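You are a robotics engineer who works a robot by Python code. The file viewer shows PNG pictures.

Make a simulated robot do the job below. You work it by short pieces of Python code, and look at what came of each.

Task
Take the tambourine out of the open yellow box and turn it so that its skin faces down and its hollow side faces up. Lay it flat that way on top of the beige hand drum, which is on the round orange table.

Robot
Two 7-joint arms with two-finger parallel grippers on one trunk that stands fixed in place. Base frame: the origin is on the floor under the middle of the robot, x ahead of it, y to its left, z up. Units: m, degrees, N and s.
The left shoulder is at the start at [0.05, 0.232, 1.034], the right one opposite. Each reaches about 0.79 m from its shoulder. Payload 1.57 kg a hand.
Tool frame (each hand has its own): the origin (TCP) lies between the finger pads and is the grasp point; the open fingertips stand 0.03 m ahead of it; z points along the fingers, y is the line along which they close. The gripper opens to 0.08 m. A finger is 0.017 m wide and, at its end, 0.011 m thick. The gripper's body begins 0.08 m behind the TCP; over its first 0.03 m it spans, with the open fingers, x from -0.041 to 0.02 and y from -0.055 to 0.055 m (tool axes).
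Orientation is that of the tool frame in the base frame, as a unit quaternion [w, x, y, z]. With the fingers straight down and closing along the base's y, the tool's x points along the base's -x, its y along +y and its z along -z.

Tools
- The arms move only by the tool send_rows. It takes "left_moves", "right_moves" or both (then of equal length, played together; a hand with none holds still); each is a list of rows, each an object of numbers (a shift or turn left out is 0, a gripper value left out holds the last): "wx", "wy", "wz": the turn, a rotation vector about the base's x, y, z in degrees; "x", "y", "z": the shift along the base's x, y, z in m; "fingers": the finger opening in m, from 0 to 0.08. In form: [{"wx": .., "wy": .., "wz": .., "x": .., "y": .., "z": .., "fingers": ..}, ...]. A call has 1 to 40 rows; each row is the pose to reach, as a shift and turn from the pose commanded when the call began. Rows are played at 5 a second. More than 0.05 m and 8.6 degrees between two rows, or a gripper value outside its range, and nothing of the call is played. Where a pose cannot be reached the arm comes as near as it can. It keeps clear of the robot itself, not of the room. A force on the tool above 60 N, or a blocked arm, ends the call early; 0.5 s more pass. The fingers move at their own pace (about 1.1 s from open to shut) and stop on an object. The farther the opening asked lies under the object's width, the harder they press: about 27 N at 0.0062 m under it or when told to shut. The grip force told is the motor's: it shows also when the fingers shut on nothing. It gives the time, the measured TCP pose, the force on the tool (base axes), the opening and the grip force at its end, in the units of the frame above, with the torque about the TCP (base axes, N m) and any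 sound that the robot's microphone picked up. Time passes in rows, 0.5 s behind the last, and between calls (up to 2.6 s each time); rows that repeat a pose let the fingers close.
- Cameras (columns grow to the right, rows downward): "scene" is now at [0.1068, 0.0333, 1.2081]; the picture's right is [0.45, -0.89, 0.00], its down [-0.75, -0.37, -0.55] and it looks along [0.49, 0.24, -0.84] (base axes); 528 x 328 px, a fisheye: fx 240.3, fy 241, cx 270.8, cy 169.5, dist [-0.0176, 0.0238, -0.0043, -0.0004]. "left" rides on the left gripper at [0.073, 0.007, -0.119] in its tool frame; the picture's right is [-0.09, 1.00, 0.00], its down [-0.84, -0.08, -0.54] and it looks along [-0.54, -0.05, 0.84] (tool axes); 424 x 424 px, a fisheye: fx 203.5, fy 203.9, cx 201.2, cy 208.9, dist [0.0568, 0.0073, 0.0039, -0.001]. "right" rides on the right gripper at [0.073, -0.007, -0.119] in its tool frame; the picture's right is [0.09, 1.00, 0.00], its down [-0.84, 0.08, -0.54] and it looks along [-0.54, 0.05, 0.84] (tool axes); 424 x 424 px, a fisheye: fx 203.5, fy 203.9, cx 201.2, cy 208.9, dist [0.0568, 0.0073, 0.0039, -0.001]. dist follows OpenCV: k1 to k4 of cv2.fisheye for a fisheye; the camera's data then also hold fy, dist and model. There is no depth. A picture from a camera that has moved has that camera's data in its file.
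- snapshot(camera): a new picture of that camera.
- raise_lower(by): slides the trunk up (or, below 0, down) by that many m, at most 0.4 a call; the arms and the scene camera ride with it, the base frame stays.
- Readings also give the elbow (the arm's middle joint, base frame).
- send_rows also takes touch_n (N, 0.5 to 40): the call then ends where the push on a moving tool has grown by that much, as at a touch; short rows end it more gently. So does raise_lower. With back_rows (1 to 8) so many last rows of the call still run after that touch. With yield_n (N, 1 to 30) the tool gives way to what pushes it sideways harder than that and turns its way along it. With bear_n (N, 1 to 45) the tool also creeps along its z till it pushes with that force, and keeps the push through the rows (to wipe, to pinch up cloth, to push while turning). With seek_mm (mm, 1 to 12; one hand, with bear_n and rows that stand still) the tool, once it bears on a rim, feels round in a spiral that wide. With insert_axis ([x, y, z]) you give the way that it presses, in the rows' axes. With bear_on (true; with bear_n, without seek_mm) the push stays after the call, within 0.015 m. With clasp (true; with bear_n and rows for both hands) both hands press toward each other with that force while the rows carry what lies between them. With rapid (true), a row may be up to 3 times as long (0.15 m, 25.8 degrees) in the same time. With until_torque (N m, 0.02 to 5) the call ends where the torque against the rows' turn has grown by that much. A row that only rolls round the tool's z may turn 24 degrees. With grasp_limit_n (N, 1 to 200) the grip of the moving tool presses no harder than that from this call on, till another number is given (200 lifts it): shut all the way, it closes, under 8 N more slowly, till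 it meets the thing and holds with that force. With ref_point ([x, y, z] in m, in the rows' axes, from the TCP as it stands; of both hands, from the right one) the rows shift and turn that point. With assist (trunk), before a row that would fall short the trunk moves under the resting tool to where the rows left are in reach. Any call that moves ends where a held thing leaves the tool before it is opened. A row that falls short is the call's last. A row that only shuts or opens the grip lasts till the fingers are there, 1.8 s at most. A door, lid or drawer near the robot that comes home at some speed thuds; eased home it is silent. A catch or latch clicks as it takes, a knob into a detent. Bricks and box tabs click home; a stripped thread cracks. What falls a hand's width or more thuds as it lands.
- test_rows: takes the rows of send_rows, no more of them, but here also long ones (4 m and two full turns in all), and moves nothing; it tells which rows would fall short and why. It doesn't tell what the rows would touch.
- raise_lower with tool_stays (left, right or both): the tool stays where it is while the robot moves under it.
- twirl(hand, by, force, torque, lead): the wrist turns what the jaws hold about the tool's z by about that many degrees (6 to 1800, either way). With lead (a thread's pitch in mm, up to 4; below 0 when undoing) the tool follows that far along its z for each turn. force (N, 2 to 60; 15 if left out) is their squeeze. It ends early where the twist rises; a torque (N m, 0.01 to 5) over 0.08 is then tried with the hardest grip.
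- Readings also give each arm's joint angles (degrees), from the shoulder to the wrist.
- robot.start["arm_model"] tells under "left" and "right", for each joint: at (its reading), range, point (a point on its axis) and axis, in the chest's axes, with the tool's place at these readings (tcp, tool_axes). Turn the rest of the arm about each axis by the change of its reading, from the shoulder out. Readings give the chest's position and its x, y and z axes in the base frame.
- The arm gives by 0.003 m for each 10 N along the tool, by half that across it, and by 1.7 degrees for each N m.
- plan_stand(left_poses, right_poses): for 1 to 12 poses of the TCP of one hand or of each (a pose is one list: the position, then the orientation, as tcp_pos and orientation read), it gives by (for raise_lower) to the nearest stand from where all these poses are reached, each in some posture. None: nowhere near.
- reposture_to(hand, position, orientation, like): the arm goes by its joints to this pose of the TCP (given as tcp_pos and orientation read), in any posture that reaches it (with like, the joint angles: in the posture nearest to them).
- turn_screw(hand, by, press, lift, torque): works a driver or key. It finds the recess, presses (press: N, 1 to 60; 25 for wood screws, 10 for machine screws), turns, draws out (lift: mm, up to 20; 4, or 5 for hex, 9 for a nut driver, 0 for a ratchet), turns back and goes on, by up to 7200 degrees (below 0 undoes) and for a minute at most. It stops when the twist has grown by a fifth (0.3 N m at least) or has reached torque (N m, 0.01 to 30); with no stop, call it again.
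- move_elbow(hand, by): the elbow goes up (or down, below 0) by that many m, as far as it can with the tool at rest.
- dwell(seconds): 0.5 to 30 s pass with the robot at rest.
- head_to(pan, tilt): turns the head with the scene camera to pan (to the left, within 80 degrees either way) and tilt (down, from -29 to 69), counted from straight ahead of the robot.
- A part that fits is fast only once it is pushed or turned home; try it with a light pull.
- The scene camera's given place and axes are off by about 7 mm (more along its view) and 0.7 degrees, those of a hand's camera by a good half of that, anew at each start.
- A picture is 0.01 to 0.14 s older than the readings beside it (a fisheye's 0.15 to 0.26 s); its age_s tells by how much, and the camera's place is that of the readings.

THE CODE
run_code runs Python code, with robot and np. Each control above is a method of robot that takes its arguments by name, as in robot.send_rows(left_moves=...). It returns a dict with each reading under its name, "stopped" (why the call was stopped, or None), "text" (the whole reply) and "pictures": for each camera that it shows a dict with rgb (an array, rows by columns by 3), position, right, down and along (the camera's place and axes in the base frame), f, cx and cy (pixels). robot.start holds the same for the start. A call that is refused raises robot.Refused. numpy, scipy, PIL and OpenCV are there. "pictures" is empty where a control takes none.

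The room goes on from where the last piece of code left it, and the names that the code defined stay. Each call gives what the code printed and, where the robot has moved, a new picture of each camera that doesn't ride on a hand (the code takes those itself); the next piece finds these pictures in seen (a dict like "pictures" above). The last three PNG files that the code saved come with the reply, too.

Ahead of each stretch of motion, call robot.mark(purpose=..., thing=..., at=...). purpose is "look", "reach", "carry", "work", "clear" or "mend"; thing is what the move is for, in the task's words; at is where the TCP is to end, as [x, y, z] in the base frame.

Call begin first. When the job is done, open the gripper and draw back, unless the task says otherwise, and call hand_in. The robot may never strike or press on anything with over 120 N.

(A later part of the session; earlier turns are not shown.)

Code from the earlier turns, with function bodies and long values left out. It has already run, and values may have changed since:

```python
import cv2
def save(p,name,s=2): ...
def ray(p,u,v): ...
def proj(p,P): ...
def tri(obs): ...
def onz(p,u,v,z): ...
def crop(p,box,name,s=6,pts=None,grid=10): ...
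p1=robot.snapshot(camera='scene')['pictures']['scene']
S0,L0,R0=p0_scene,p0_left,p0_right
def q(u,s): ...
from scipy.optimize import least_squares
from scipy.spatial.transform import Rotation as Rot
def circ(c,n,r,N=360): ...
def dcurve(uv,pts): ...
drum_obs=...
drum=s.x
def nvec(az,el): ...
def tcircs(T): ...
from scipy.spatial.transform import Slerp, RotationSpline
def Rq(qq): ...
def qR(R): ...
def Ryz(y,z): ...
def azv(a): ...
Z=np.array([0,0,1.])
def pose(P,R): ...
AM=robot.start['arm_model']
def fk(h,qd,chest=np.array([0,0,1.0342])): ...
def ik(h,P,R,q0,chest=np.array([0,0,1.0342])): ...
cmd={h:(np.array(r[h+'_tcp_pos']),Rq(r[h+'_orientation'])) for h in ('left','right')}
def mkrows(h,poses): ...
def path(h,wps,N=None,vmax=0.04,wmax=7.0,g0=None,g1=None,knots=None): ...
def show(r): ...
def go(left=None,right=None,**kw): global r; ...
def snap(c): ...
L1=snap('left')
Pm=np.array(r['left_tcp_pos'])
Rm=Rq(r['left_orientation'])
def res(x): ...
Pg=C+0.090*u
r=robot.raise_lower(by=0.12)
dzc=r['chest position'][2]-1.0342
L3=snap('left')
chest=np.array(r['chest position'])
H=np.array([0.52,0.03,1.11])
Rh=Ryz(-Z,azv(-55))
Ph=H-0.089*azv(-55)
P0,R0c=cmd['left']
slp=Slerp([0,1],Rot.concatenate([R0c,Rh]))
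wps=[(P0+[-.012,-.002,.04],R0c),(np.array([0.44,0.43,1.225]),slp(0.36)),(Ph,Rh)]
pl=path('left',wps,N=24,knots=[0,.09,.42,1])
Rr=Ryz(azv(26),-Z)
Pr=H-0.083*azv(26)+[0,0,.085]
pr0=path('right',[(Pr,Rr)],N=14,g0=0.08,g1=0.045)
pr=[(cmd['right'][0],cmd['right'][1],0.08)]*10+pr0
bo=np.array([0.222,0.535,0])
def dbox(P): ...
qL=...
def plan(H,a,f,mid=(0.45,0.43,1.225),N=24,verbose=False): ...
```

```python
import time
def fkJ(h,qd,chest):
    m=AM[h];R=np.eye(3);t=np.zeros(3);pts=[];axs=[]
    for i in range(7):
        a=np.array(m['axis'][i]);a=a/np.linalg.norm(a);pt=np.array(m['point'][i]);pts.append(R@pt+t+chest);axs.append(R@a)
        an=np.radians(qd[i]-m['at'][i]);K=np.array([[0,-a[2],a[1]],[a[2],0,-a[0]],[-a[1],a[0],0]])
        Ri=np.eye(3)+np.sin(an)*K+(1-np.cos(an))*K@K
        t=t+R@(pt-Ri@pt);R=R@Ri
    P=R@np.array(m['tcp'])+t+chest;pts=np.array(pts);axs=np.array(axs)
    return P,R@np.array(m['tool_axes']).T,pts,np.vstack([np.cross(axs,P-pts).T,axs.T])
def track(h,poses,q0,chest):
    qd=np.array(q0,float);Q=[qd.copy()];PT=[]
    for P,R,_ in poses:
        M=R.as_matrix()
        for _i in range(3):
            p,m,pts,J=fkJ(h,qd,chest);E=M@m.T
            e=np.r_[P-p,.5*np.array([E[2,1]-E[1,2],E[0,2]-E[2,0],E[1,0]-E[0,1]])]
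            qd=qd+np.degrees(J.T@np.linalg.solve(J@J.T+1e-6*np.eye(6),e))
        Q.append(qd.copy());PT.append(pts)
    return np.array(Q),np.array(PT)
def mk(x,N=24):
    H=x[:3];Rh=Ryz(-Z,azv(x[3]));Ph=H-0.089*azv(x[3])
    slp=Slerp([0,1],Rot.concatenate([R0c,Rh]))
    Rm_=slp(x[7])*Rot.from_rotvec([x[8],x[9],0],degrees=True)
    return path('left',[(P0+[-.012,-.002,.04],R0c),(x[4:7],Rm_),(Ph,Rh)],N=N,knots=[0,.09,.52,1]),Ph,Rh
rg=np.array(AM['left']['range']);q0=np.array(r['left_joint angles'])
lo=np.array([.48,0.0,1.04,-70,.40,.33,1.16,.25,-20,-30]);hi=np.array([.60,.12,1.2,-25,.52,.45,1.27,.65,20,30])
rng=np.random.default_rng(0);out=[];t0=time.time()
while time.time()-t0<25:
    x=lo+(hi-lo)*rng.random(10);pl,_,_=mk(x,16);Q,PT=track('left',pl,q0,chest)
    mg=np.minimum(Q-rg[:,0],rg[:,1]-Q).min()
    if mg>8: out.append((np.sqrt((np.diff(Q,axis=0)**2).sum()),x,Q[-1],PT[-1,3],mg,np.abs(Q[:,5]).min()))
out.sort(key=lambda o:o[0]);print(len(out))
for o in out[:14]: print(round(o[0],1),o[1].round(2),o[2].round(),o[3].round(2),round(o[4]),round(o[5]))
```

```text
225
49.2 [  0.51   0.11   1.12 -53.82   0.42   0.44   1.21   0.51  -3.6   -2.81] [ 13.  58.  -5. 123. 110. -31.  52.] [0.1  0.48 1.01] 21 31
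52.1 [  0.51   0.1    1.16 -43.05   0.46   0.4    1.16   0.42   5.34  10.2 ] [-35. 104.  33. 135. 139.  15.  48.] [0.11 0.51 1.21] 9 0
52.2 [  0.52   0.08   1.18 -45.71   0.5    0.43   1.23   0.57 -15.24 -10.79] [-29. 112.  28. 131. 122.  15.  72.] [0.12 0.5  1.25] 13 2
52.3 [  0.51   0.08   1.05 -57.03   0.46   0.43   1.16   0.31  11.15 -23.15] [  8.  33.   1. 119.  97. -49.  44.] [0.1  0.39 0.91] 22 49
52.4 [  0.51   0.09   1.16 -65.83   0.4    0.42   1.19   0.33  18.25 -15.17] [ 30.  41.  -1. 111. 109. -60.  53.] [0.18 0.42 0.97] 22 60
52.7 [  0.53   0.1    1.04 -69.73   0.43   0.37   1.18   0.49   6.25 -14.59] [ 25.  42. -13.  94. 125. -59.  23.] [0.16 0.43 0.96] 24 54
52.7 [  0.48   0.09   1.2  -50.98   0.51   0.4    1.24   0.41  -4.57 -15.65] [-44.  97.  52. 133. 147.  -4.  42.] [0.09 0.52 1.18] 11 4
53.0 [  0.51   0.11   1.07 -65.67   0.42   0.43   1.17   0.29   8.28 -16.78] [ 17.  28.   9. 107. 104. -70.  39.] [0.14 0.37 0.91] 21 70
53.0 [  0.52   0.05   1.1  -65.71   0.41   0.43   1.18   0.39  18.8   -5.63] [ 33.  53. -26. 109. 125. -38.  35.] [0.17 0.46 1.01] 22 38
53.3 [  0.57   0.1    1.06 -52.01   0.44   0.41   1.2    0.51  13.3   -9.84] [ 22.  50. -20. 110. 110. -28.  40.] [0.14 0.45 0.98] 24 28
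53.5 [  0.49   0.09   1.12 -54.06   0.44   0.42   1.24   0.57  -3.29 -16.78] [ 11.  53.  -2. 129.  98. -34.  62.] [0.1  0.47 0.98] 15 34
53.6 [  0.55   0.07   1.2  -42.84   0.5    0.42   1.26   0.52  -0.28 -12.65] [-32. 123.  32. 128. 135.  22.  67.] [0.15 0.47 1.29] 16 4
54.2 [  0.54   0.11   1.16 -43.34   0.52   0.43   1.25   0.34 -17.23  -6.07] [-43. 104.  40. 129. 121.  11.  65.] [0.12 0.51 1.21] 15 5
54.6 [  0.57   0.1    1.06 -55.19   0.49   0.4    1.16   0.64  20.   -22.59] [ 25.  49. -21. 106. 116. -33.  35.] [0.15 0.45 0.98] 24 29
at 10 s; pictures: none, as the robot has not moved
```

```python
x=np.array([.51,.08,1.11,-60,.415,.43,1.21,.44,8,-12]);H=x[:3]
pl,Ph,Rh=mk(x,24)
Rr=Ryz(azv(21),-Z);Pr=H-0.083*azv(21)+[0,0,.09]
pr=[(cmd['right'][0],cmd['right'][1],0.08)]*10+path('right',[(Pr,Rr)],N=14,g0=0.08,g1=0.045)
Q,PT=track('left',pl,q0,chest);QR,PTR=track('right',pr,r['right_joint angles'],chest)
for (P,R,_),(P2,R2,_),qq,pts,pts2 in zip(pl,pr,Q[1:],PT,PTR):
    seg=np.vstack([np.linspace(pts[1],pts[3],10),np.linspace(pts[3],pts[5],10),np.linspace(pts[5],P,10),[P+R.apply([.073,0,-.119])]])
    seg2=np.vstack([np.linspace(pts2[5],P2-.03*Z,10),[P2+R2.apply([.073,0,-.119])]])
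    c=P+R.apply([0,0,.089]);n=R.apply([0,1,0]);tp=np.vstack([circ(c+n*.021,n,.087,36),circ(c-n*.021,n,.087,36)])
    print(P,qq.round(),pts[3].round(2),'arm %.3f tamb %.3f t-right %.3f l-r %.3f xz %.2f'%(dbox(seg),dbox(tp),np.linalg.norm(tp[:,None]-seg2,axis=2).min(),np.linalg.norm(seg[:,None]-seg2,axis=2).min(),R.apply([1,0,0])[2]))
print(QR[-1].round())
print(robot.test_rows(left_moves=mkrows('left',pl),right_moves=mkrows('right',pr))['text'])
```

```text
[0.4435 0.6085 1.198 ] [-20. 120.  26.  53. 116. -86. -11.] [0.12 0.48 1.29] arm 0.161 tamb 0.000 t-right 0.581 l-r 0.394 xz -0.39
[0.4411 0.6084 1.2069] [-20. 121.  27.  52. 116. -87. -12.] [0.12 0.48 1.3 ] arm 0.170 tamb 0.001 t-right 0.579 l-r 0.394 xz -0.39
[0.4372 0.6079 1.2216] [-20. 122.  27.  50. 117. -89. -13.] [0.12 0.48 1.3 ] arm 0.185 tamb 0.016 t-right 0.575 l-r 0.394 xz -0.39
[0.433  0.6068 1.2345] [-20. 123.  28.  48. 117. -91. -14.] [0.12 0.47 1.31] arm 0.198 tamb 0.029 t-right 0.571 l-r 0.394 xz -0.39
[0.4297 0.6031 1.2349] [-18. 122.  27.  50. 117. -91. -12.] [0.12 0.48 1.31] arm 0.198 tamb 0.029 t-right 0.567 l-r 0.394 xz -0.40
[0.4264 0.5916 1.2336] [-14. 120.  27.  54. 117. -91.  -9.] [0.1  0.48 1.3 ] arm 0.197 tamb 0.028 t-right 0.554 l-r 0.394 xz -0.42
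[0.4233 0.5736 1.2315] [-10. 116.  27.  60. 118. -91.  -4.] [0.09 0.49 1.29] arm 0.194 tamb 0.027 t-right 0.533 l-r 0.394 xz -0.44
[0.4207 0.5505 1.2286] [ -5. 111.  28.  66. 119. -90.   2.] [0.08 0.5  1.27] arm 0.192 tamb 0.049 t-right 0.505 l-r 0.394 xz -0.47
[0.4185 0.5241 1.225 ] [  1. 105.  28.  73. 119. -88.   9.] [0.07 0.51 1.24] arm 0.193 tamb 0.092 t-right 0.471 l-r 0.394 xz -0.48
[0.4168 0.4957 1.2209] [  7.  98.  28.  80. 118. -87.  16.] [0.06 0.52 1.2 ] arm 0.197 tamb 0.132 t-right 0.434 l-r 0.394 xz -0.49
[0.4156 0.467  1.2165] [ 11.  90.  29.  87. 116. -87.  24.] [0.06 0.53 1.17] arm 0.200 tamb 0.165 t-right 0.395 l-r 0.394 xz -0.47
[0.415  0.4394 1.2117] [ 13.  83.  31.  93. 115. -86.  31.] [0.07 0.52 1.13] arm 0.174 tamb 0.188 t-right 0.355 l-r 0.394 xz -0.44
[0.4153 0.4136 1.2065] [ 13.  79.  31.  97. 116. -84.  36.] [0.08 0.52 1.11] arm 0.157 tamb 0.205 t-right 0.317 l-r 0.394 xz -0.40
[0.417  0.3868 1.1997] [ 12.  75.  31. 102. 116. -80.  40.] [0.08 0.52 1.09] arm 0.141 tamb 0.220 t-right 0.277 l-r 0.370 xz -0.36
[0.4202 0.3589 1.1912] [ 11.  71.  30. 106. 116. -76.  43.] [0.08 0.51 1.08] arm 0.127 tamb 0.236 t-right 0.237 l-r 0.339 xz -0.31
[0.4246 0.3298 1.1813] [ 11.  68.  28. 111. 116. -71.  46.] [0.09 0.51 1.06] arm 0.115 tamb 0.255 t-right 0.199 l-r 0.308 xz -0.27
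[0.4302 0.2997 1.1701] [ 11.  65.  24. 114. 115. -65.  48.] [0.09 0.5  1.04] arm 0.103 tamb 0.277 t-right 0.162 l-r 0.276 xz -0.22
[0.4369 0.2685 1.1578] [ 11.  62.  18. 117. 114. -58.  50.] [0.09 0.5  1.03] arm 0.096 tamb 0.303 t-right 0.128 l-r 0.243 xz -0.17
[0.4444 0.2366 1.1445] [ 13.  59.  11. 119. 113. -52.  50.] [0.1  0.49 1.02] arm 0.093 tamb 0.332 t-right 0.097 l-r 0.211 xz -0.12
[0.4516 0.2085 1.1325] [ 16.  56.   4. 120. 111. -48.  51.] [0.11 0.48 1.  ] arm 0.098 tamb 0.359 t-right 0.073 l-r 0.182 xz -0.08
[0.4575 0.1862 1.1228] [ 17.  52.  -1. 119. 109. -45.  51.] [0.12 0.46 0.99] arm 0.106 tamb 0.381 t-right 0.056 l-r 0.159 xz -0.05
[0.4619 0.17   1.1157] [ 19.  49.  -4. 119. 108. -44.  50.] [0.13 0.45 0.98] arm 0.112 tamb 0.397 t-right 0.045 l-r 0.141 xz -0.02
[0.4646 0.1603 1.1114] [ 19.  48.  -6. 118. 107. -43.  50.] [0.13 0.45 0.97] arm 0.117 tamb 0.407 t-right 0.041 l-r 0.130 xz -0.01
[0.4655 0.1571 1.11  ] [ 19.  47.  -7. 118. 107. -43.  50.] [0.14 0.45 0.97] arm 0.119 tamb 0.411 t-right 0.039 l-r 0.127 xz 0.00
[ 142.  -13. -130.   51.  -21.   94.  -64.]
every row is in reach
at 10 s; pictures: scene
```

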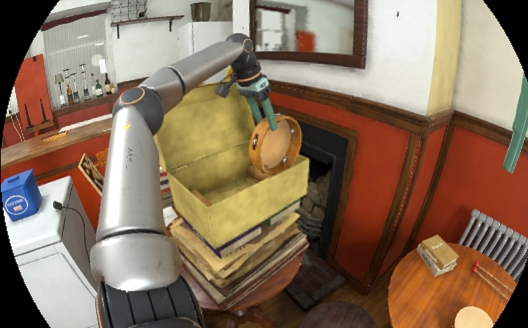

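```python
lo=np.array([.48,0.0,1.10,-70,.39,.36,1.19,.28,0,-22]);hi=np.array([.54,.07,1.17,-52,.46,.44,1.26,.5,18,0])
out=[];t0=time.time()
while time.time()-t0<20:
    x=lo+(hi-lo)*rng.random(10);pl,_,_=mk(x,16);Q,PT=track('left',pl,q0,chest)
    mg=np.minimum(Q-rg[:,0],rg[:,1]-Q).min()
    cl=min(dbox(np.linspace(p_[3],p_[5],10)) for p_ in PT)
    xz=max(abs(R.apply([1,0,0])[2]) for _,R,_ in pl)
    if mg>12 and cl>0.118 and PT[:,3,2].min()>0.95: out.append((np.sqrt((np.diff(Q,axis=0)**2).sum()),x,Q[-1],PT[-1,3],mg,np.abs(Q[:,5]).min(),cl,xz))
out.sort(key=lambda o:o[0]);print(len(out))
for o in out[:14]: print(round(o[0],1),o[1].round(2),o[2].round(),o[3].round(2),round(o[4]),round(o[5]),round(o[6],3),round(o[7],2))
```

```text
1
69.4 [  0.51   0.     1.13 -54.21   0.46   0.37   1.21   0.32   4.17 -20.32] [-43. 133.  29. 130. 115.  36.  79.] [0.2  0.44 1.29] 13 13 0.22 0.62
at 10 s; pictures: none, as the robot has not moved
```

```python
from scipy.optimize import minimize
pile=np.array([[0.199,0.487,0.865],[0.178,0.442,0.738],[0.19,0.46,0.80],[0.3,0.49,0.865],[0.17,0.6,0.865]])
def ev(x,N=16):
    pl,_,_=mk(x,N);Q,PT=track('left',pl,q0,chest)
    mg=np.minimum(Q-rg[:,0],rg[:,1]-Q).min()
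    cl=min(min(dbox(np.linspace(p_[3],p_[5],14)),np.linalg.norm(np.linspace(p_[3],p_[5],14)[:,None]-pile,axis=2).min()) for p_ in PT)
    xz=max(abs(R.apply([1,0,0])[2]) for _,R,_ in pl)
    return np.sqrt((np.diff(Q,axis=0)**2).sum()),mg,cl,xz,Q[-1].round(),PT[-1,3].round(3),Q[:,5].max()
lo=np.array([.48,0.0,1.10,-75,.39,.36,1.19,.25,-10,-25]);hi=np.array([.55,.08,1.18,-50,.48,.45,1.26,.55,20,5])
def cost(y):
    x=lo+(hi-lo)*y;t,mg,cl,xz,_,_,j6=ev(x,12)
    return t+2*max(0,15-mg)+1000*max(0,.125-cl)+60*max(0,xz-.5)+max(0,j6+30)
x=np.array([.51,.06,1.15,-62,.415,.42,1.21,.36,12,-14])
s=minimize(cost,(x-lo)/(hi-lo),method='L-BFGS-B',bounds=[(0,1)]*10,options=dict(maxfun=900,eps=1e-3))
x=lo+(hi-lo)*s.x;print(x.round(3),ev(x,24))
```

```text
[  0.48    0.08    1.114 -56.469   0.419   0.418   1.209   0.374   8.236 -10.264] (np.float64(41.30933004113514), np.float64(15.069392238737748), np.float64(0.10706785362219225), np.float64(0.4977218367702879), array([ 10.,  52.,  -2., 129., 101., -35.,  59.]), array([0.101, 0.464, 0.981]), np.float64(-35.158580442716605))
at 10 s; pictures: none, as the robot has not moved
```

```python
H=x[:3].copy();pl,Ph,Rh=mk(x,24)
aR=x[3]+81.5
Rr=Ryz(azv(aR),-Z);Pr=H-0.083*azv(aR)+[0,0,.088]
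pr=[(cmd['right'][0],cmd['right'][1],0.08)]*10+path('right',[(Pr,Rr)],N=14,g0=0.08,g1=0.045)
tt=robot.test_rows(left_moves=mkrows('left',pl),right_moves=mkrows('right',pr))['text'];print(tt)
if tt.startswith('every'):
    robot.mark(purpose='carry',thing='tambourine',at=[float(v) for v in Ph])
    go(left=pl,right=pr)
    L4=snap('left');R4=snap('right');save(L4,'a.png',2);save(R4,'b.png',2)
```

```text
every row is in reach
stopped None t 14.8 chest [0.0005, 0.0001, 1.1547]
left [0.432, 0.1528, 1.111] [0.205, -0.205, 0.678, -0.675] F [-0.2, -0.6, -1.3] M [0.17, 0.15, 0.0] gap 0.0416 27.1 q [10.2, 53.4, -3.1, 128.9, 101.5, -33.9, 58.3] el [0.0996, 0.4692, 0.9876]
right [0.405, 0.0444, 1.2021] [0.002, 0.538, 0.843, -0.001] F [0.0, 0.2, 1.1] M [0.0, -0.02, 0.01] gap 0.0452 0.0 q [144.1, -7.0, -121.4, 61.9, -26.8, 92.0, -61.4] el [0.2301, -0.1816, 1.3862]
  > left joints allow a turn about the tool's z of: [230.0, -160.0]
  > right joints allow a turn about the tool's z of: [110.0, -120.0]
at 15 s; pictures: scene, a.png, b.png
```

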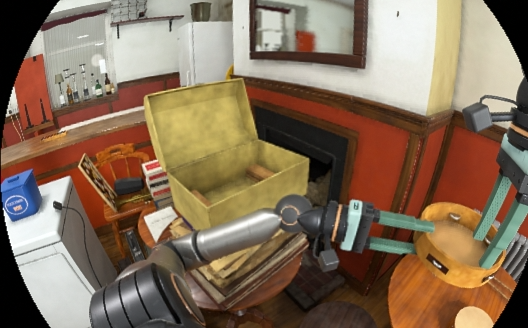

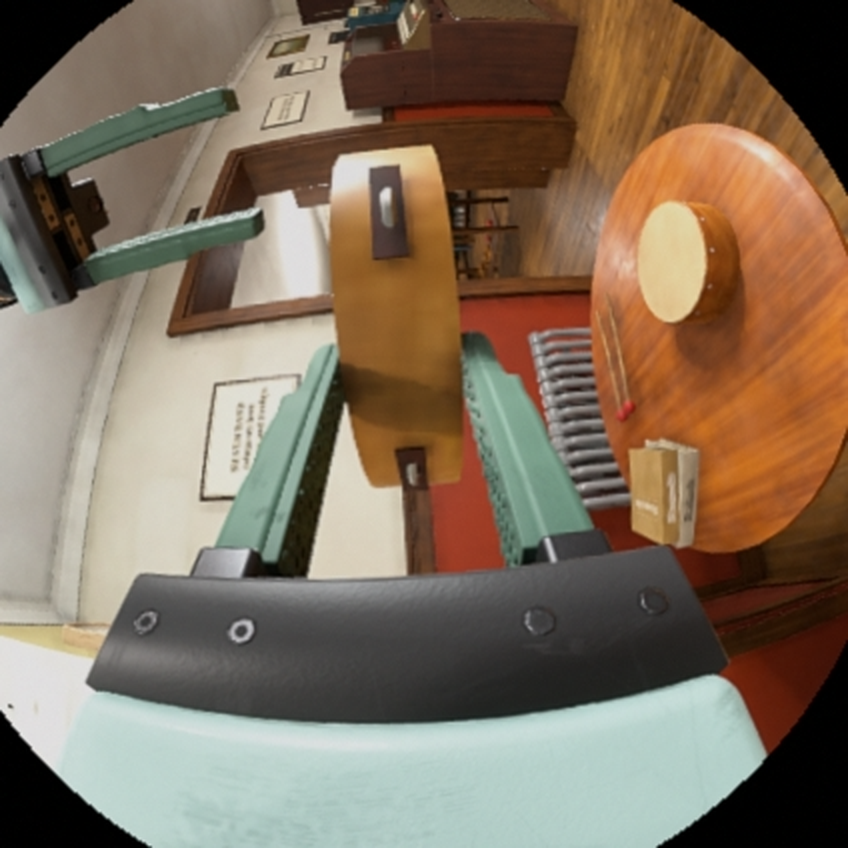

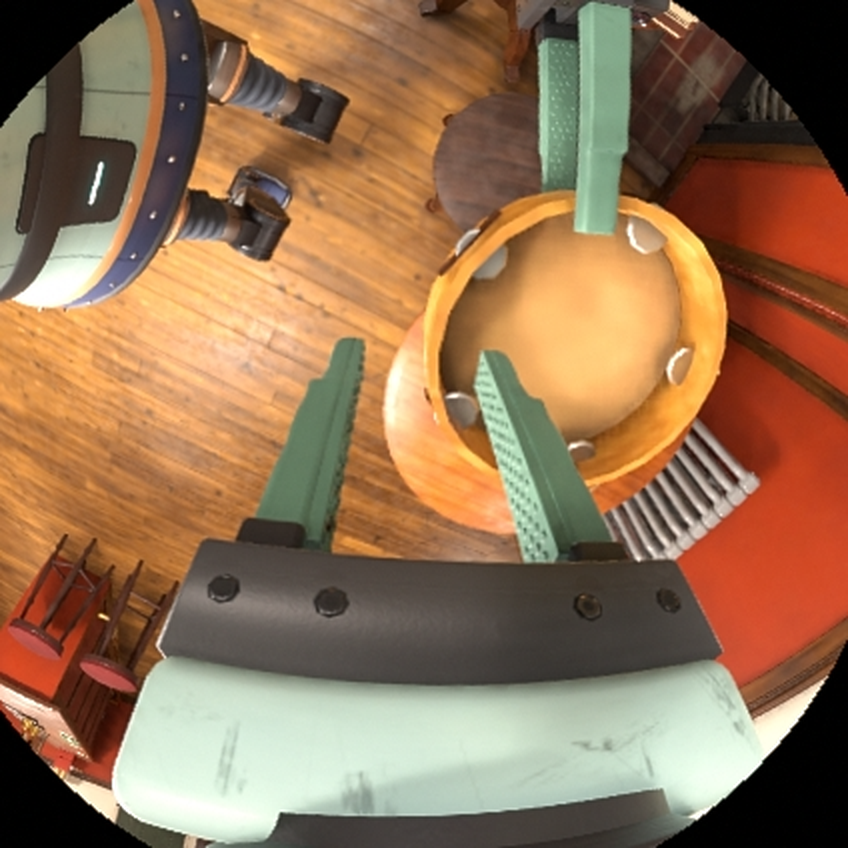

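```python
robot.mark(purpose='look',thing='beige hand drum',at=[float(v) for v in Pr])
r=robot.head_to(pan=-5,tilt=42)
S5=snap('scene')
PL=np.array(r['left_tcp_pos']);RL=Rq(r['left_orientation']);PRm=np.array(r['right_tcp_pos']);RRm=Rq(r['right_orientation'])
cc=PL+RL.apply([0,0,.089]);nn=RL.apply([0,-1,0]);print(cc,nn)
ov=[('blue',circ(cc+nn*.021,nn,.087,120)),('lime',circ(cc-nn*.021,nn,.087,120)),('red',np.array([PRm-[0,0,d] for d in np.arange(.03,.11,.004)]))]
crop(R4,(190,70,380,260),'a.png',5,ov);save(S5,'b.png',3);crop(S5,(130,40,310,200),'c.png',5,ov)
```

```text
[0.4814 0.0791 1.1108] [ 0.0012 -0.0041  1.    ]
at 16 s; pictures: scene, a.png, b.png, c.png
```

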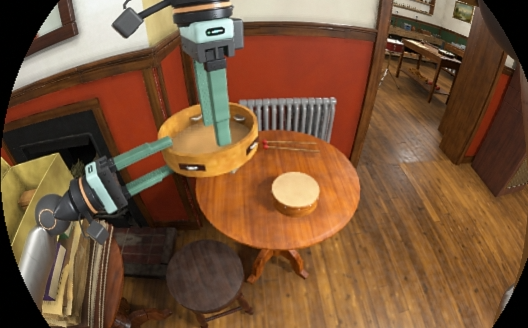

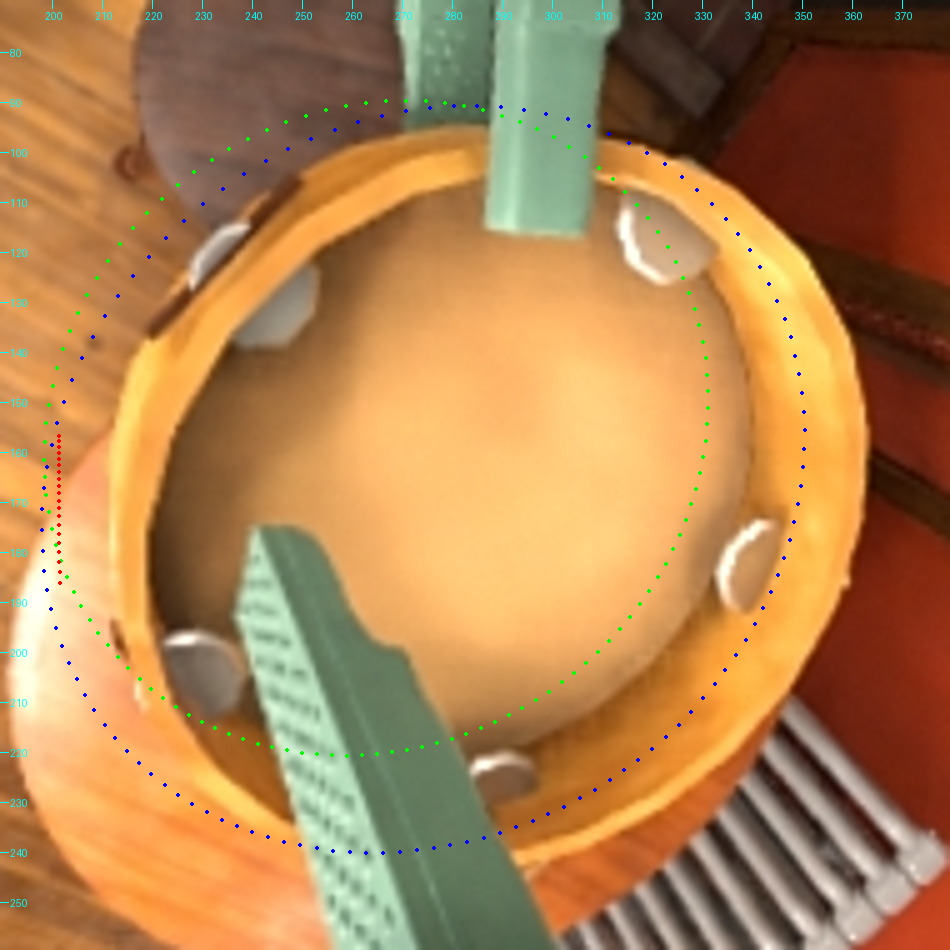

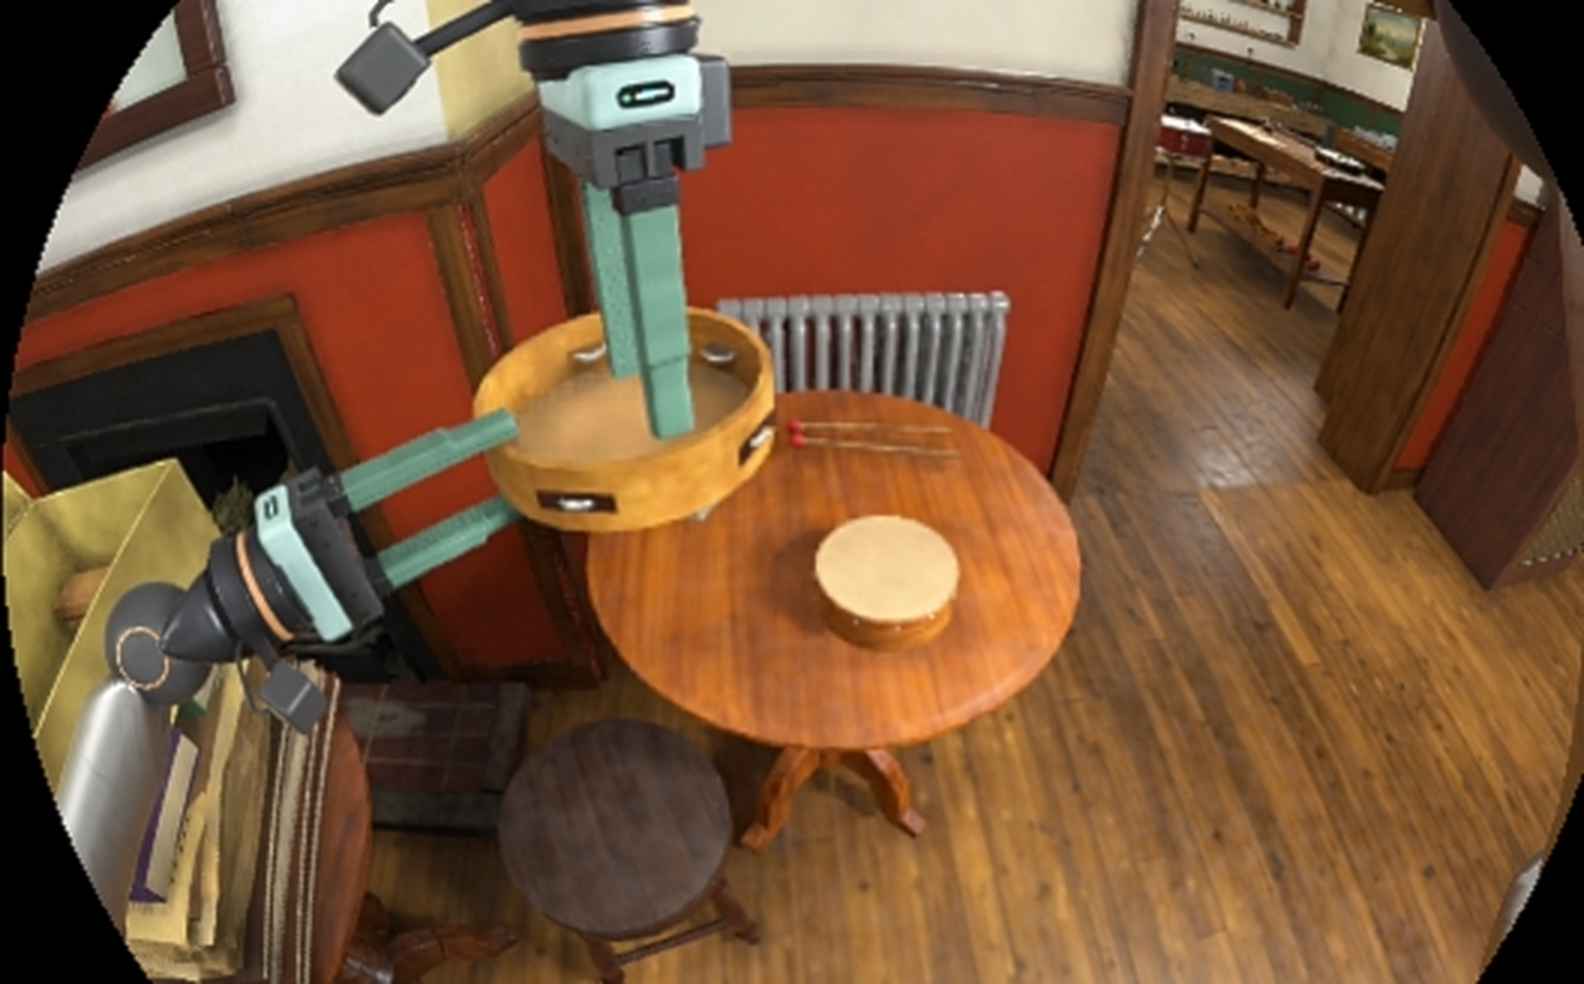

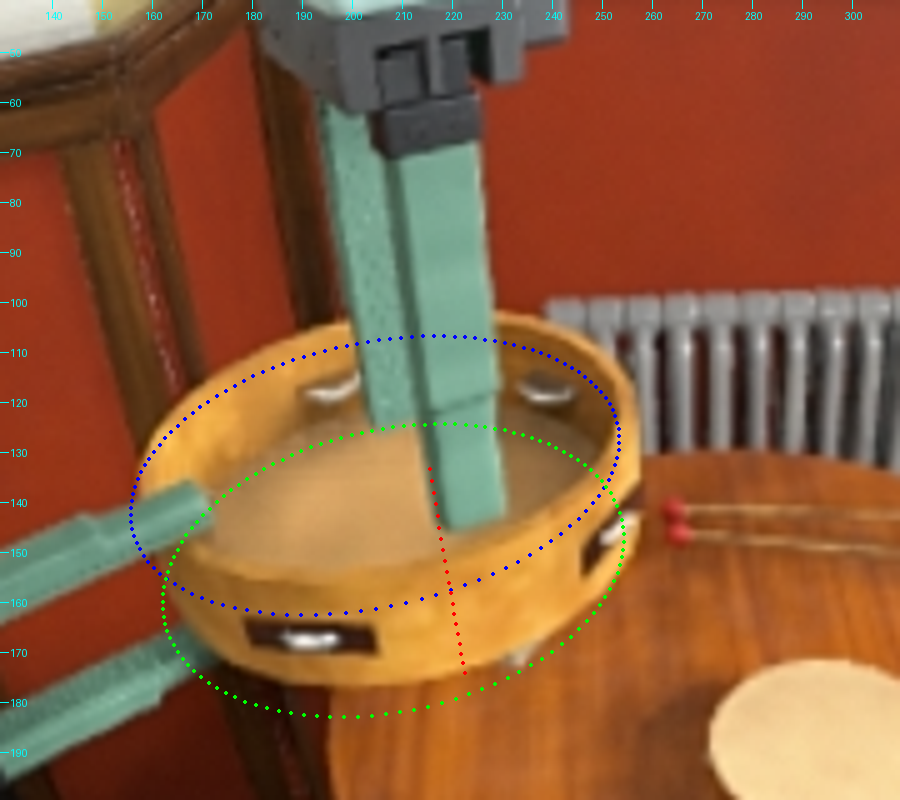

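```python
inner=[(R4,[(286,105.7),(272,107.7),(258,114.5),(246,121.5),(234,136),(224.5,154),(219,176),(220.5,195),(231,219),(245,232),(310,104.5)])]
outer=[(R4,[(336,107),(351,121.5),(360,139),(363,158),(360,179),(352,198),(339,216.5),(321,231.5),(300,241),(246,239),(231,229),(214,197),(211.5,178)])]
skin=[(R4,[(334,125),(339,143),(339.5,158),(337,172),(326,196),(312,210),(296,218)])]
def res(x,free=False):
    z=x[4] if free else 1.132
    n=[x[5],x[6],1] if free else [0,0,1]
    c=np.array([x[0],x[1],z])
    return np.concatenate([dcurve(proj(p,circ(c,n,x[2])),pts) for p,pts in outer]+[dcurve(proj(p,circ(c,n,x[3])),pts) for p,pts in inner]+[dcurve(proj(p,circ(c-np.array(n)*x[7],n,x[3])),pts) for p,pts in skin])
s=least_squares(res,[.49,.08,.087,.08,1.132,0,0,.039]);print(s.x,s.fun.round(1));TT=s.x
print('left tip corners pred',proj(R4,PL+RL.apply([[.0085,-.032,.03],[-.0085,-.032,.03],[.0085,-.021,.03]])))
print('right tips pred',proj(R4,PRm+RRm.apply([[.0085,-.0226,.03],[.0085,.0226,.03],[-.0085,.0226,.03]])))
for uv in [(239,127),(227,204),(324,115),(342,183),(290,227)]:
    P=onz(R4,*uv,1.111);print(np.degrees(np.arctan2(P[1]-TT[1],P[0]-TT[0]))%360)
# drum, automatic outline
def outline(p,seed,thr=None):
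    im=cv2.resize(p['rgb'],None,fx=4,fy=4,interpolation=cv2.INTER_CUBIC).astype(float)
    b=im[...,2];sx,sy=int(seed[0]*4+2),int(seed[1]*4+2)
    m=(b>b[sy,sx]*0.68).astype(np.uint8);m=cv2.morphologyEx(m,cv2.MORPH_OPEN,cv2.getStructuringElement(cv2.MORPH_ELLIPSE,(25,25)))
    n,lab=cv2.connectedComponents(m);cs,_=cv2.findContours((lab==lab[sy,sx]).astype(np.uint8),cv2.RETR_EXTERNAL,cv2.CHAIN_APPROX_NONE)
    c=(cs[0][:,0]+.5)/4-.5;return c[::len(c)//20]
obs2=drum_obs+[(p,outline(p,proj(p,drum[:3])[0])) for p in (S5,L4)]
def res(x): return np.concatenate([dcurve(proj(p,circ(x[:3],[0,0,1],x[3])),pts) for p,pts in obs2])
s=least_squares(res,drum);print(s.x,np.abs(s.fun).max());drum=s.x
for p,pts in obs2:
    PP=np.array([onz(p,*uv,drum[2]) for uv in pts]);s=least_squares(lambda x:np.linalg.norm(PP[:,:2]-x[:2],axis=1)-x[2],[.67,-.13,.08]);print(s.x)
```

```text
[0.4989 0.0833 0.0903 0.0832 1.132  0.     0.     0.0369] [0.7 0.3 0.3 0.4 0.2 0.  0.5 0.7 0.3 0.3 0.2 1.  0.2 1.9 0.2 0.5 2.2 1.2 0.3 0.1 1.  0.8 0.3 1.  1.5 0.2 0.8 0.8 0.4 0.7 0.3]
left tip corners pred [[282.3405 122.5943]
 [299.6594 123.284 ]
 [278.1703 120.5769]]
right tips pred [[174.0917 174.3334]
 [230.4268 179.1807]
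 [227.1626 197.5034]]
170.79934749968652
240.70651285307167
96.6421632933328
24.90413478401306
316.24980073464235
[ 0.65   -0.1309  0.7939  0.0839] 18.43355662322981
[ 0.6392 -0.1263  0.076 ]
[ 0.6477 -0.1009  0.0771]
[ 0.6503 -0.1255  0.0781]
[ 0.6486 -0.1317  0.0763]
[ 0.6791 -0.1583  0.1097]
at 16 s; pictures: none, as the robot has not moved
```

```python
crop(R4,(150,155,280,235),'a.png',8);crop(L4,(295,85,385,175),'b.png',9);crop(S5,(255,160,335,225),'c.png',10)
```

```text
at 16 s; pictures: a.png, b.png, c.png
```

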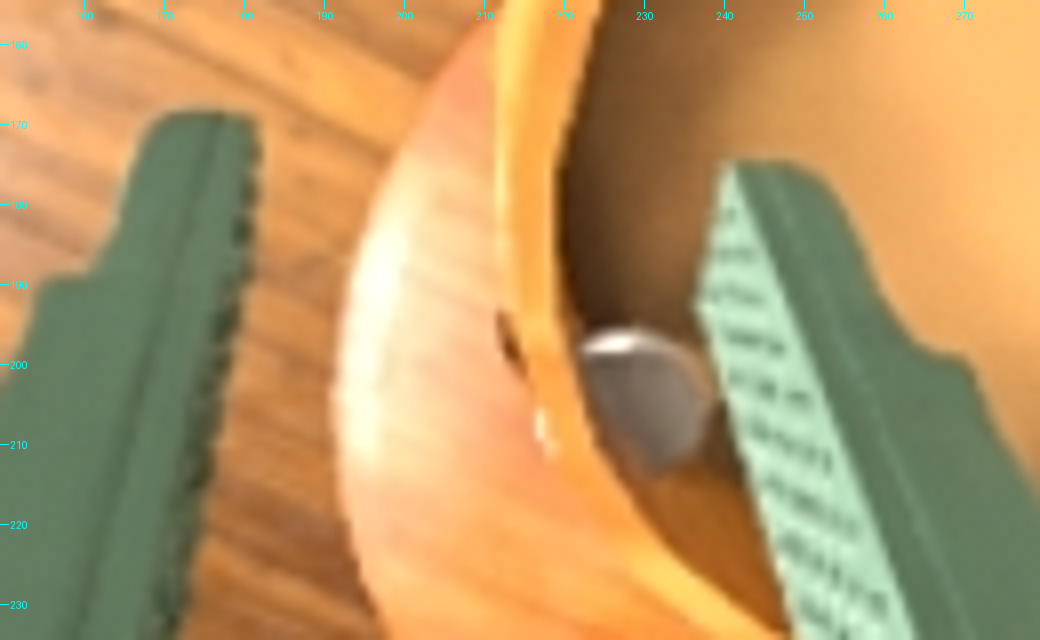

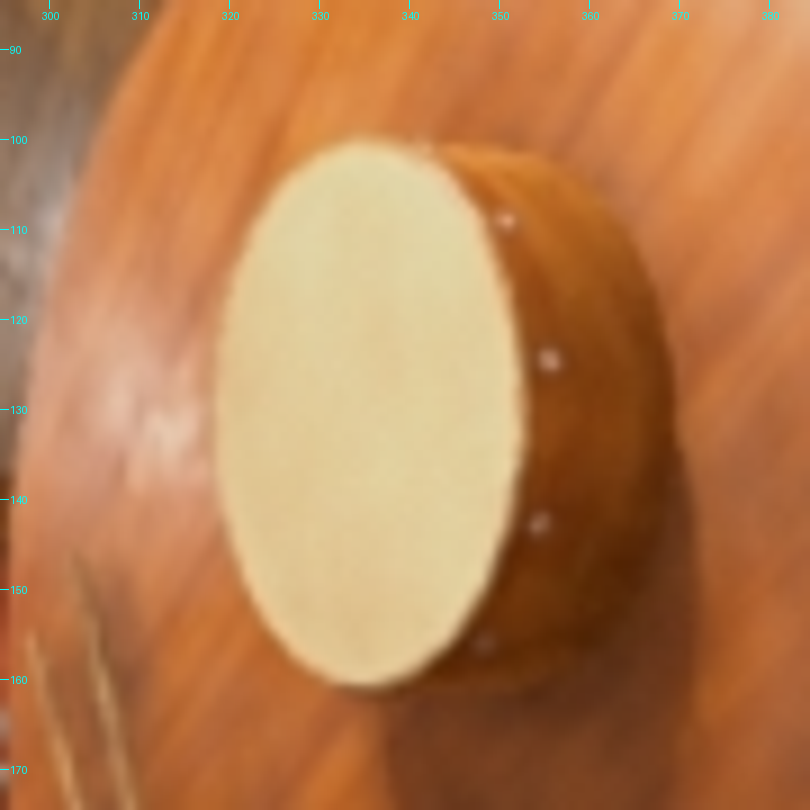

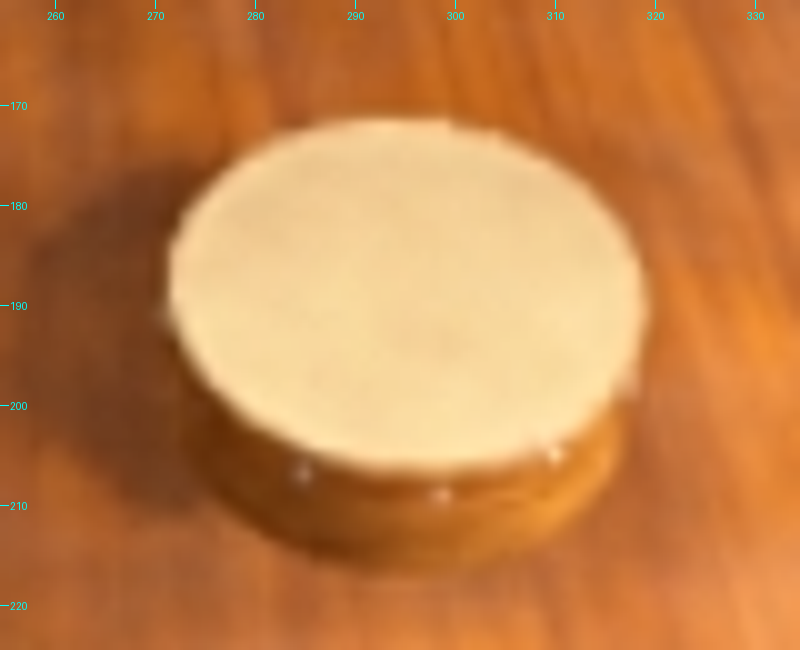

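```python
def cal(p,d):
    M=np.stack([p['right'],p['down'],p['along']],1);M2=M@Rot.from_rotvec(d[3:6]).as_matrix()
    o=dict(p);o['position']=np.array(p['position'])+M@d[:3];o['right'],o['down'],o['along']=M2.T;return o
dobs=[(0,S0,drum_obs[0][1]),(1,L0,drum_obs[1][1]),(2,R0,drum_obs[2][1]),
(0,S5,[(271.4,187),(274,179.5),(282,173.3),(294,171.2),(306,173.5),(315,180),(319,190),(316,199),(308,204.5),(296,206.7),(284,204),(275,197)]),
(1,L4,[(335,100),(343,102.5),(349,111),(352.3,124),(352.5,136),(349.5,149),(343,158),(335,160.8),(327,157.5),(321,147),(318.3,132),(319.3,117),(325,105)])]
pobs=[(2,R4,PRm+RRm.apply([.0085,-.0226,.03]),(181.5,168.8)),(2,R4,PRm+RRm.apply([.0085,.0226,.03]),(240,174.3)),(2,R4,PRm+RRm.apply([-.0085,.0226,.03]),(236.3,192.5)),
(2,R4,PL+RL.apply([.0085,-.021,.03]),(286,115)),(2,R4,PL+RL.apply([-.0085,-.031,.03]),(307,117)),
(1,L1,Pm+Rm.apply([.0085,-.04,.03]),(147,173.5)),(1,L1,Pm+Rm.apply([-.0085,-.04,.03]),(151.5,192)),(1,L1,Pm+Rm.apply([.0085,.04,.03]),(253,165)),(1,L1,Pm+Rm.apply([-.0085,.04,.03]),(253,184)),
(0,S5,PRm+RRm.apply([0,-.0336,.03]),(224.5,145)),(0,S5,PL+RL.apply([.0085,-.021,.03]),(172,145.5)),
(0,p1,np.array([0.3622,0.417-.0455,1.1066]),(301.5,137.3)),(0,p1,np.array([0.3622,0.417+.0455,1.1066]),(271,124.3)),
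(1,L4,PRm+RRm.apply([0,-.028,.03]),(118,49.5)),(1,L4,PRm+RRm.apply([0,.028,.03]),(130.5,110))]
touter=[(2,R4,outer[0][1]),(0,S5,[(158,134),(164,122),(178,111),(196,104.3),(232,102),(246,107),(255,117)])]
tinner=[(2,R4,inner[0][1])]
tbot=[(0,S5,[(172,168),(184,174.5),(200,177),(220,174),(240,165),(252,154)]),(1,L4,[(q(440,2),q(170,2)),(q(456,2),q(260,2)),(q(463,2),q(440,2))])]
def resB(x):
    D=x[:18].reshape(3,6);dr=x[18:22];c=x[22:25];ro,ri=x[25:27];o=[]
    for i,p,pts in dobs:o.append(dcurve(proj(cal(p,D[i]),circ(dr[:3],Z,dr[3],90)),pts))
    for i,p,P,uv in pobs:o.append((proj(cal(p,D[i]),P)[0]-uv)/1.0)
    for i,p,pts in touter:o.append(dcurve(proj(cal(p,D[i]),circ(c+.0215*Z,Z,ro,90)),pts)/1.5)
    for i,p,pts in tinner:o.append(dcurve(proj(cal(p,D[i]),circ(c+.0215*Z,Z,ri,90)),pts)/1.5)
    for i,p,pts in tbot:o.append(dcurve(proj(cal(p,D[i]),circ(c-.0215*Z,Z,ro,90)),pts)/1.5)
    o.append(D[0]/np.r_[.006,.006,.009,[.012]*3]);o.append(D[1]/np.r_[.004,.004,.006,[.007]*3]);o.append(D[2]/np.r_[.004,.004,.006,[.007]*3])
    o.append([(c[2]-1.111)/.001])
    return np.concatenate(o)
s=least_squares(resB,np.r_[np.zeros(18),.669,-.133,.768,.081,.487,.08,1.111,.088,.081],x_scale=.005)
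D=s.x[:18].reshape(3,6);print(D);drum=s.x[18:22];TC=s.x[22:25];ro,ri=s.x[25:27];print(drum,TC,ro,ri,np.abs(s.fun).max(),s.fun.std())
print('sd',np.sqrt(np.diag(np.linalg.inv(s.jac.T@s.jac)))[18:])
for uv in [(239,127),(227,204),(324,115),(342,183),(290,227)]:
    P=onz(cal(R4,D[2]),*uv,1.111);print(np.degrees(np.arctan2(P[1]-TC[1],P[0]-TC[0]))%360)
print(RRm.inv().apply(TC-PRm))
```

```text
[[-0.0028 -0.0003  0.0048 -0.0036  0.006   0.0015]
 [ 0.0003  0.0038  0.008  -0.0028 -0.0024  0.0022]
 [-0.006   0.0035  0.0052 -0.0003 -0.0029  0.0038]]
[ 0.6789 -0.14    0.7591  0.0819] [0.4943 0.075  1.1118] 0.08833652001824584 0.08185664968064374 1.5959255065532432 0.4848993033794759
sd [0.0034 0.0026 0.0039 0.0008 0.0011 0.0007 0.0006 0.0008 0.001 ]
170.518338556778
240.84495629463078
95.96218087766783
24.41137710067696
316.2246836211271
[-0.0099  0.0939  0.0907]
at 16 s; pictures: none, as the robot has not moved
```

```python
aR=25.7;Rr=Ryz(azv(aR),-Z);Pgr=TC-0.085*azv(aR);Pgr[2]=1.130
pp=path('right',[(Pgr+[-.001,0,.04],Rr),(Pgr,Rr)],N=9,g0=0.045,g1=0.03)
robot.mark(purpose='reach',thing='tambourine',at=[float(v) for v in Pgr])
go(right=pp,touch_n=3)
R5=snap('right');L5=snap('left');save(R5,'a.png',2);save(L5,'b.png',2)
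```

```text
stopped stopped in row 6 (right hand): the force on the tool changed by as much as was asked; the commanded pose now lies on the row's line, as far along as the tool got t 19.2 chest [0.0005, 0.0001, 1.1547]
left [0.4321, 0.1556, 1.1098] [0.204, -0.205, 0.682, -0.672] F [-0.3, -0.5, -1.7] M [0.16, 0.1, -0.01] gap 0.0416 26.8 q [10.3, 53.8, -3.2, 128.9, 101.3, -34.2, 58.6] el [0.1003, 0.4704, 0.9871]
right [0.4179, 0.0372, 1.1593] [0.0, 0.534, 0.846, 0.0] F [-0.5, 0.1, 0.4] M [-0.02, -0.01, 0.01] gap 0.029 0.0 q [140.8, -5.0, -122.6, 67.8, -29.8, 85.6, -61.3] el [0.2455, -0.1885, 1.3717]
  > right joints allow a turn about the tool's z of: [250.0, -120.0]
  > stopped in row 6 (right hand): the force on the tool changed by as much as was asked; the commanded pose now lies on the row's line, as far along as the tool got
at 19 s; pictures: scene, a.png, b.png
```

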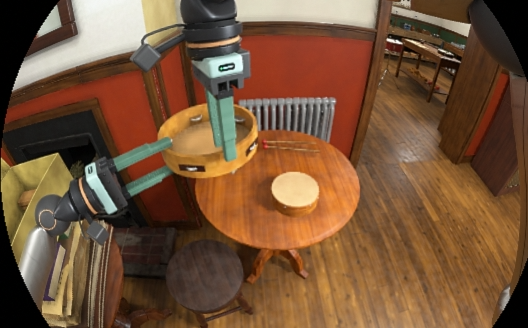

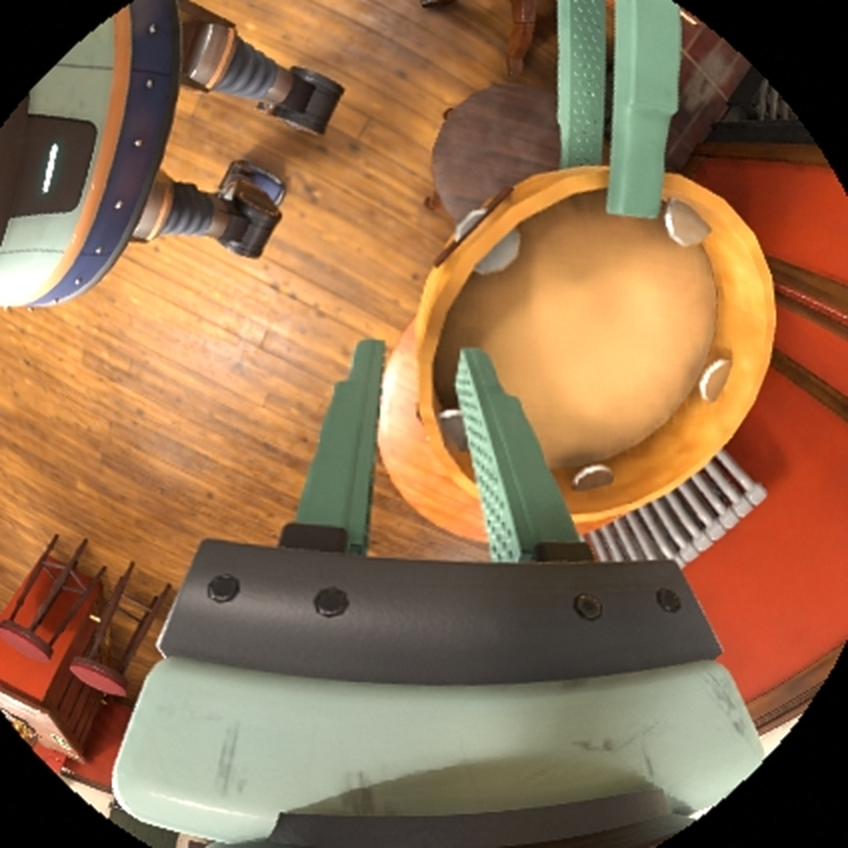

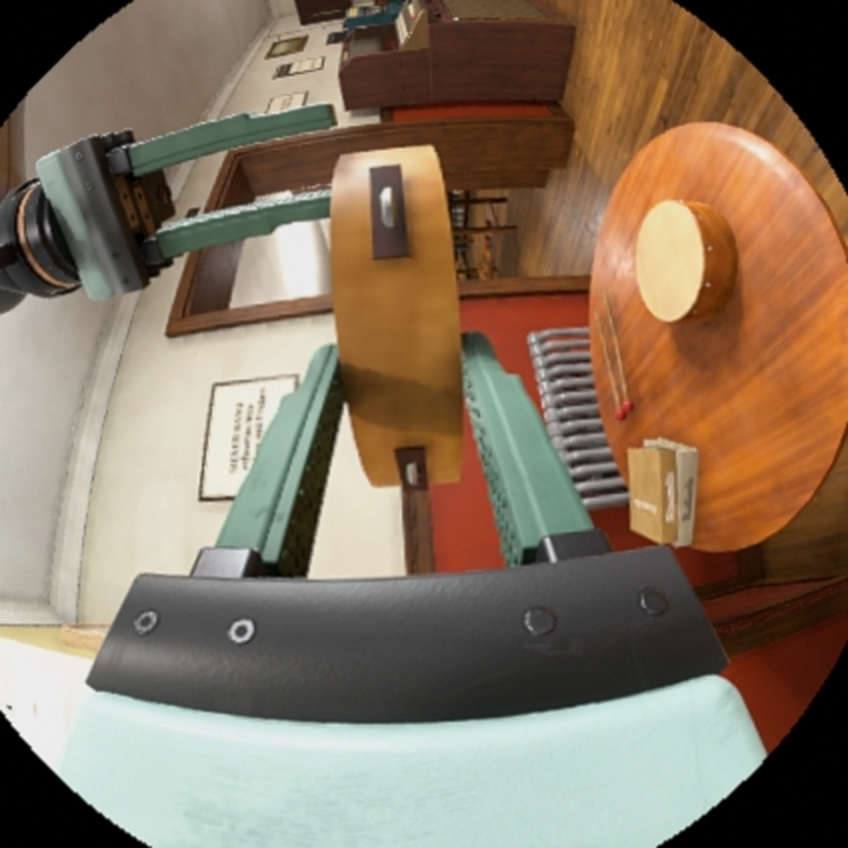

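```python
PL2=np.array(r['left_tcp_pos']);RL2=Rq(r['left_orientation'])
tc_l=RL.inv().apply(TC-PL);TC2=PL2+RL2.apply(tc_l);print(TC2,RL2.apply([0,-1,0]))
Pgr=TC2-0.085*azv(aR);Pgr[2]=TC2[2]+0.019
print(Pgr, onz(cal(R5,D[2]),213,180,1.132))
pp=path('right',[(Pgr,Rr)],N=4)
robot.mark(purpose='reach',thing='tambourine',at=[float(v) for v in Pgr])
go(right=pp,touch_n=6)
if not r['stopped']:
    go(right=[(Pgr,Rr,0.0)])
R6=snap('right');L6=snap('left');save(R6,'a.png',2);save(L6,'b.png',2)
```

```text
[0.4943 0.0774 1.1094] [ 0.0054 -0.0131  0.9999]
[0.4177 0.0405 1.1284] [0.4186 0.0394 1.132 ]
stopped stopped in row 2 (right hand): the force on the tool changed by as much as was asked; the commanded pose now lies on the row's line, as far along as the tool got t 20.4 chest [0.0006, 0.0001, 1.1547]
left [0.4324, 0.1563, 1.1065] [0.207, -0.204, 0.686, -0.666] F [0.9, 0.1, -1.7] M [0.2, 0.09, 0.0] gap 0.0418 26.8 q [10.1, 54.1, -3.2, 128.8, 101.1, -34.5, 58.2] el [0.1008, 0.4703, 0.9873]
right [0.419, 0.0377, 1.1539] [0.0, 0.534, 0.846, 0.0] F [0.3, 0.3, 0.3] M [0.0, 0.0, -0.01] gap 0.029 0.0 q [140.2, -5.1, -122.4, 68.1, -30.4, 85.0, -60.9] el [0.2461, -0.1918, 1.3703]
  > right joints allow a turn about the tool's z of: [250.0, -120.0]
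  > stopped in row 2 (right hand): the force on the tool changed by as much as was asked; the commanded pose now lies on the row's line, as far along as the tool got
at 20 s; pictures: scene, a.png, b.png
```

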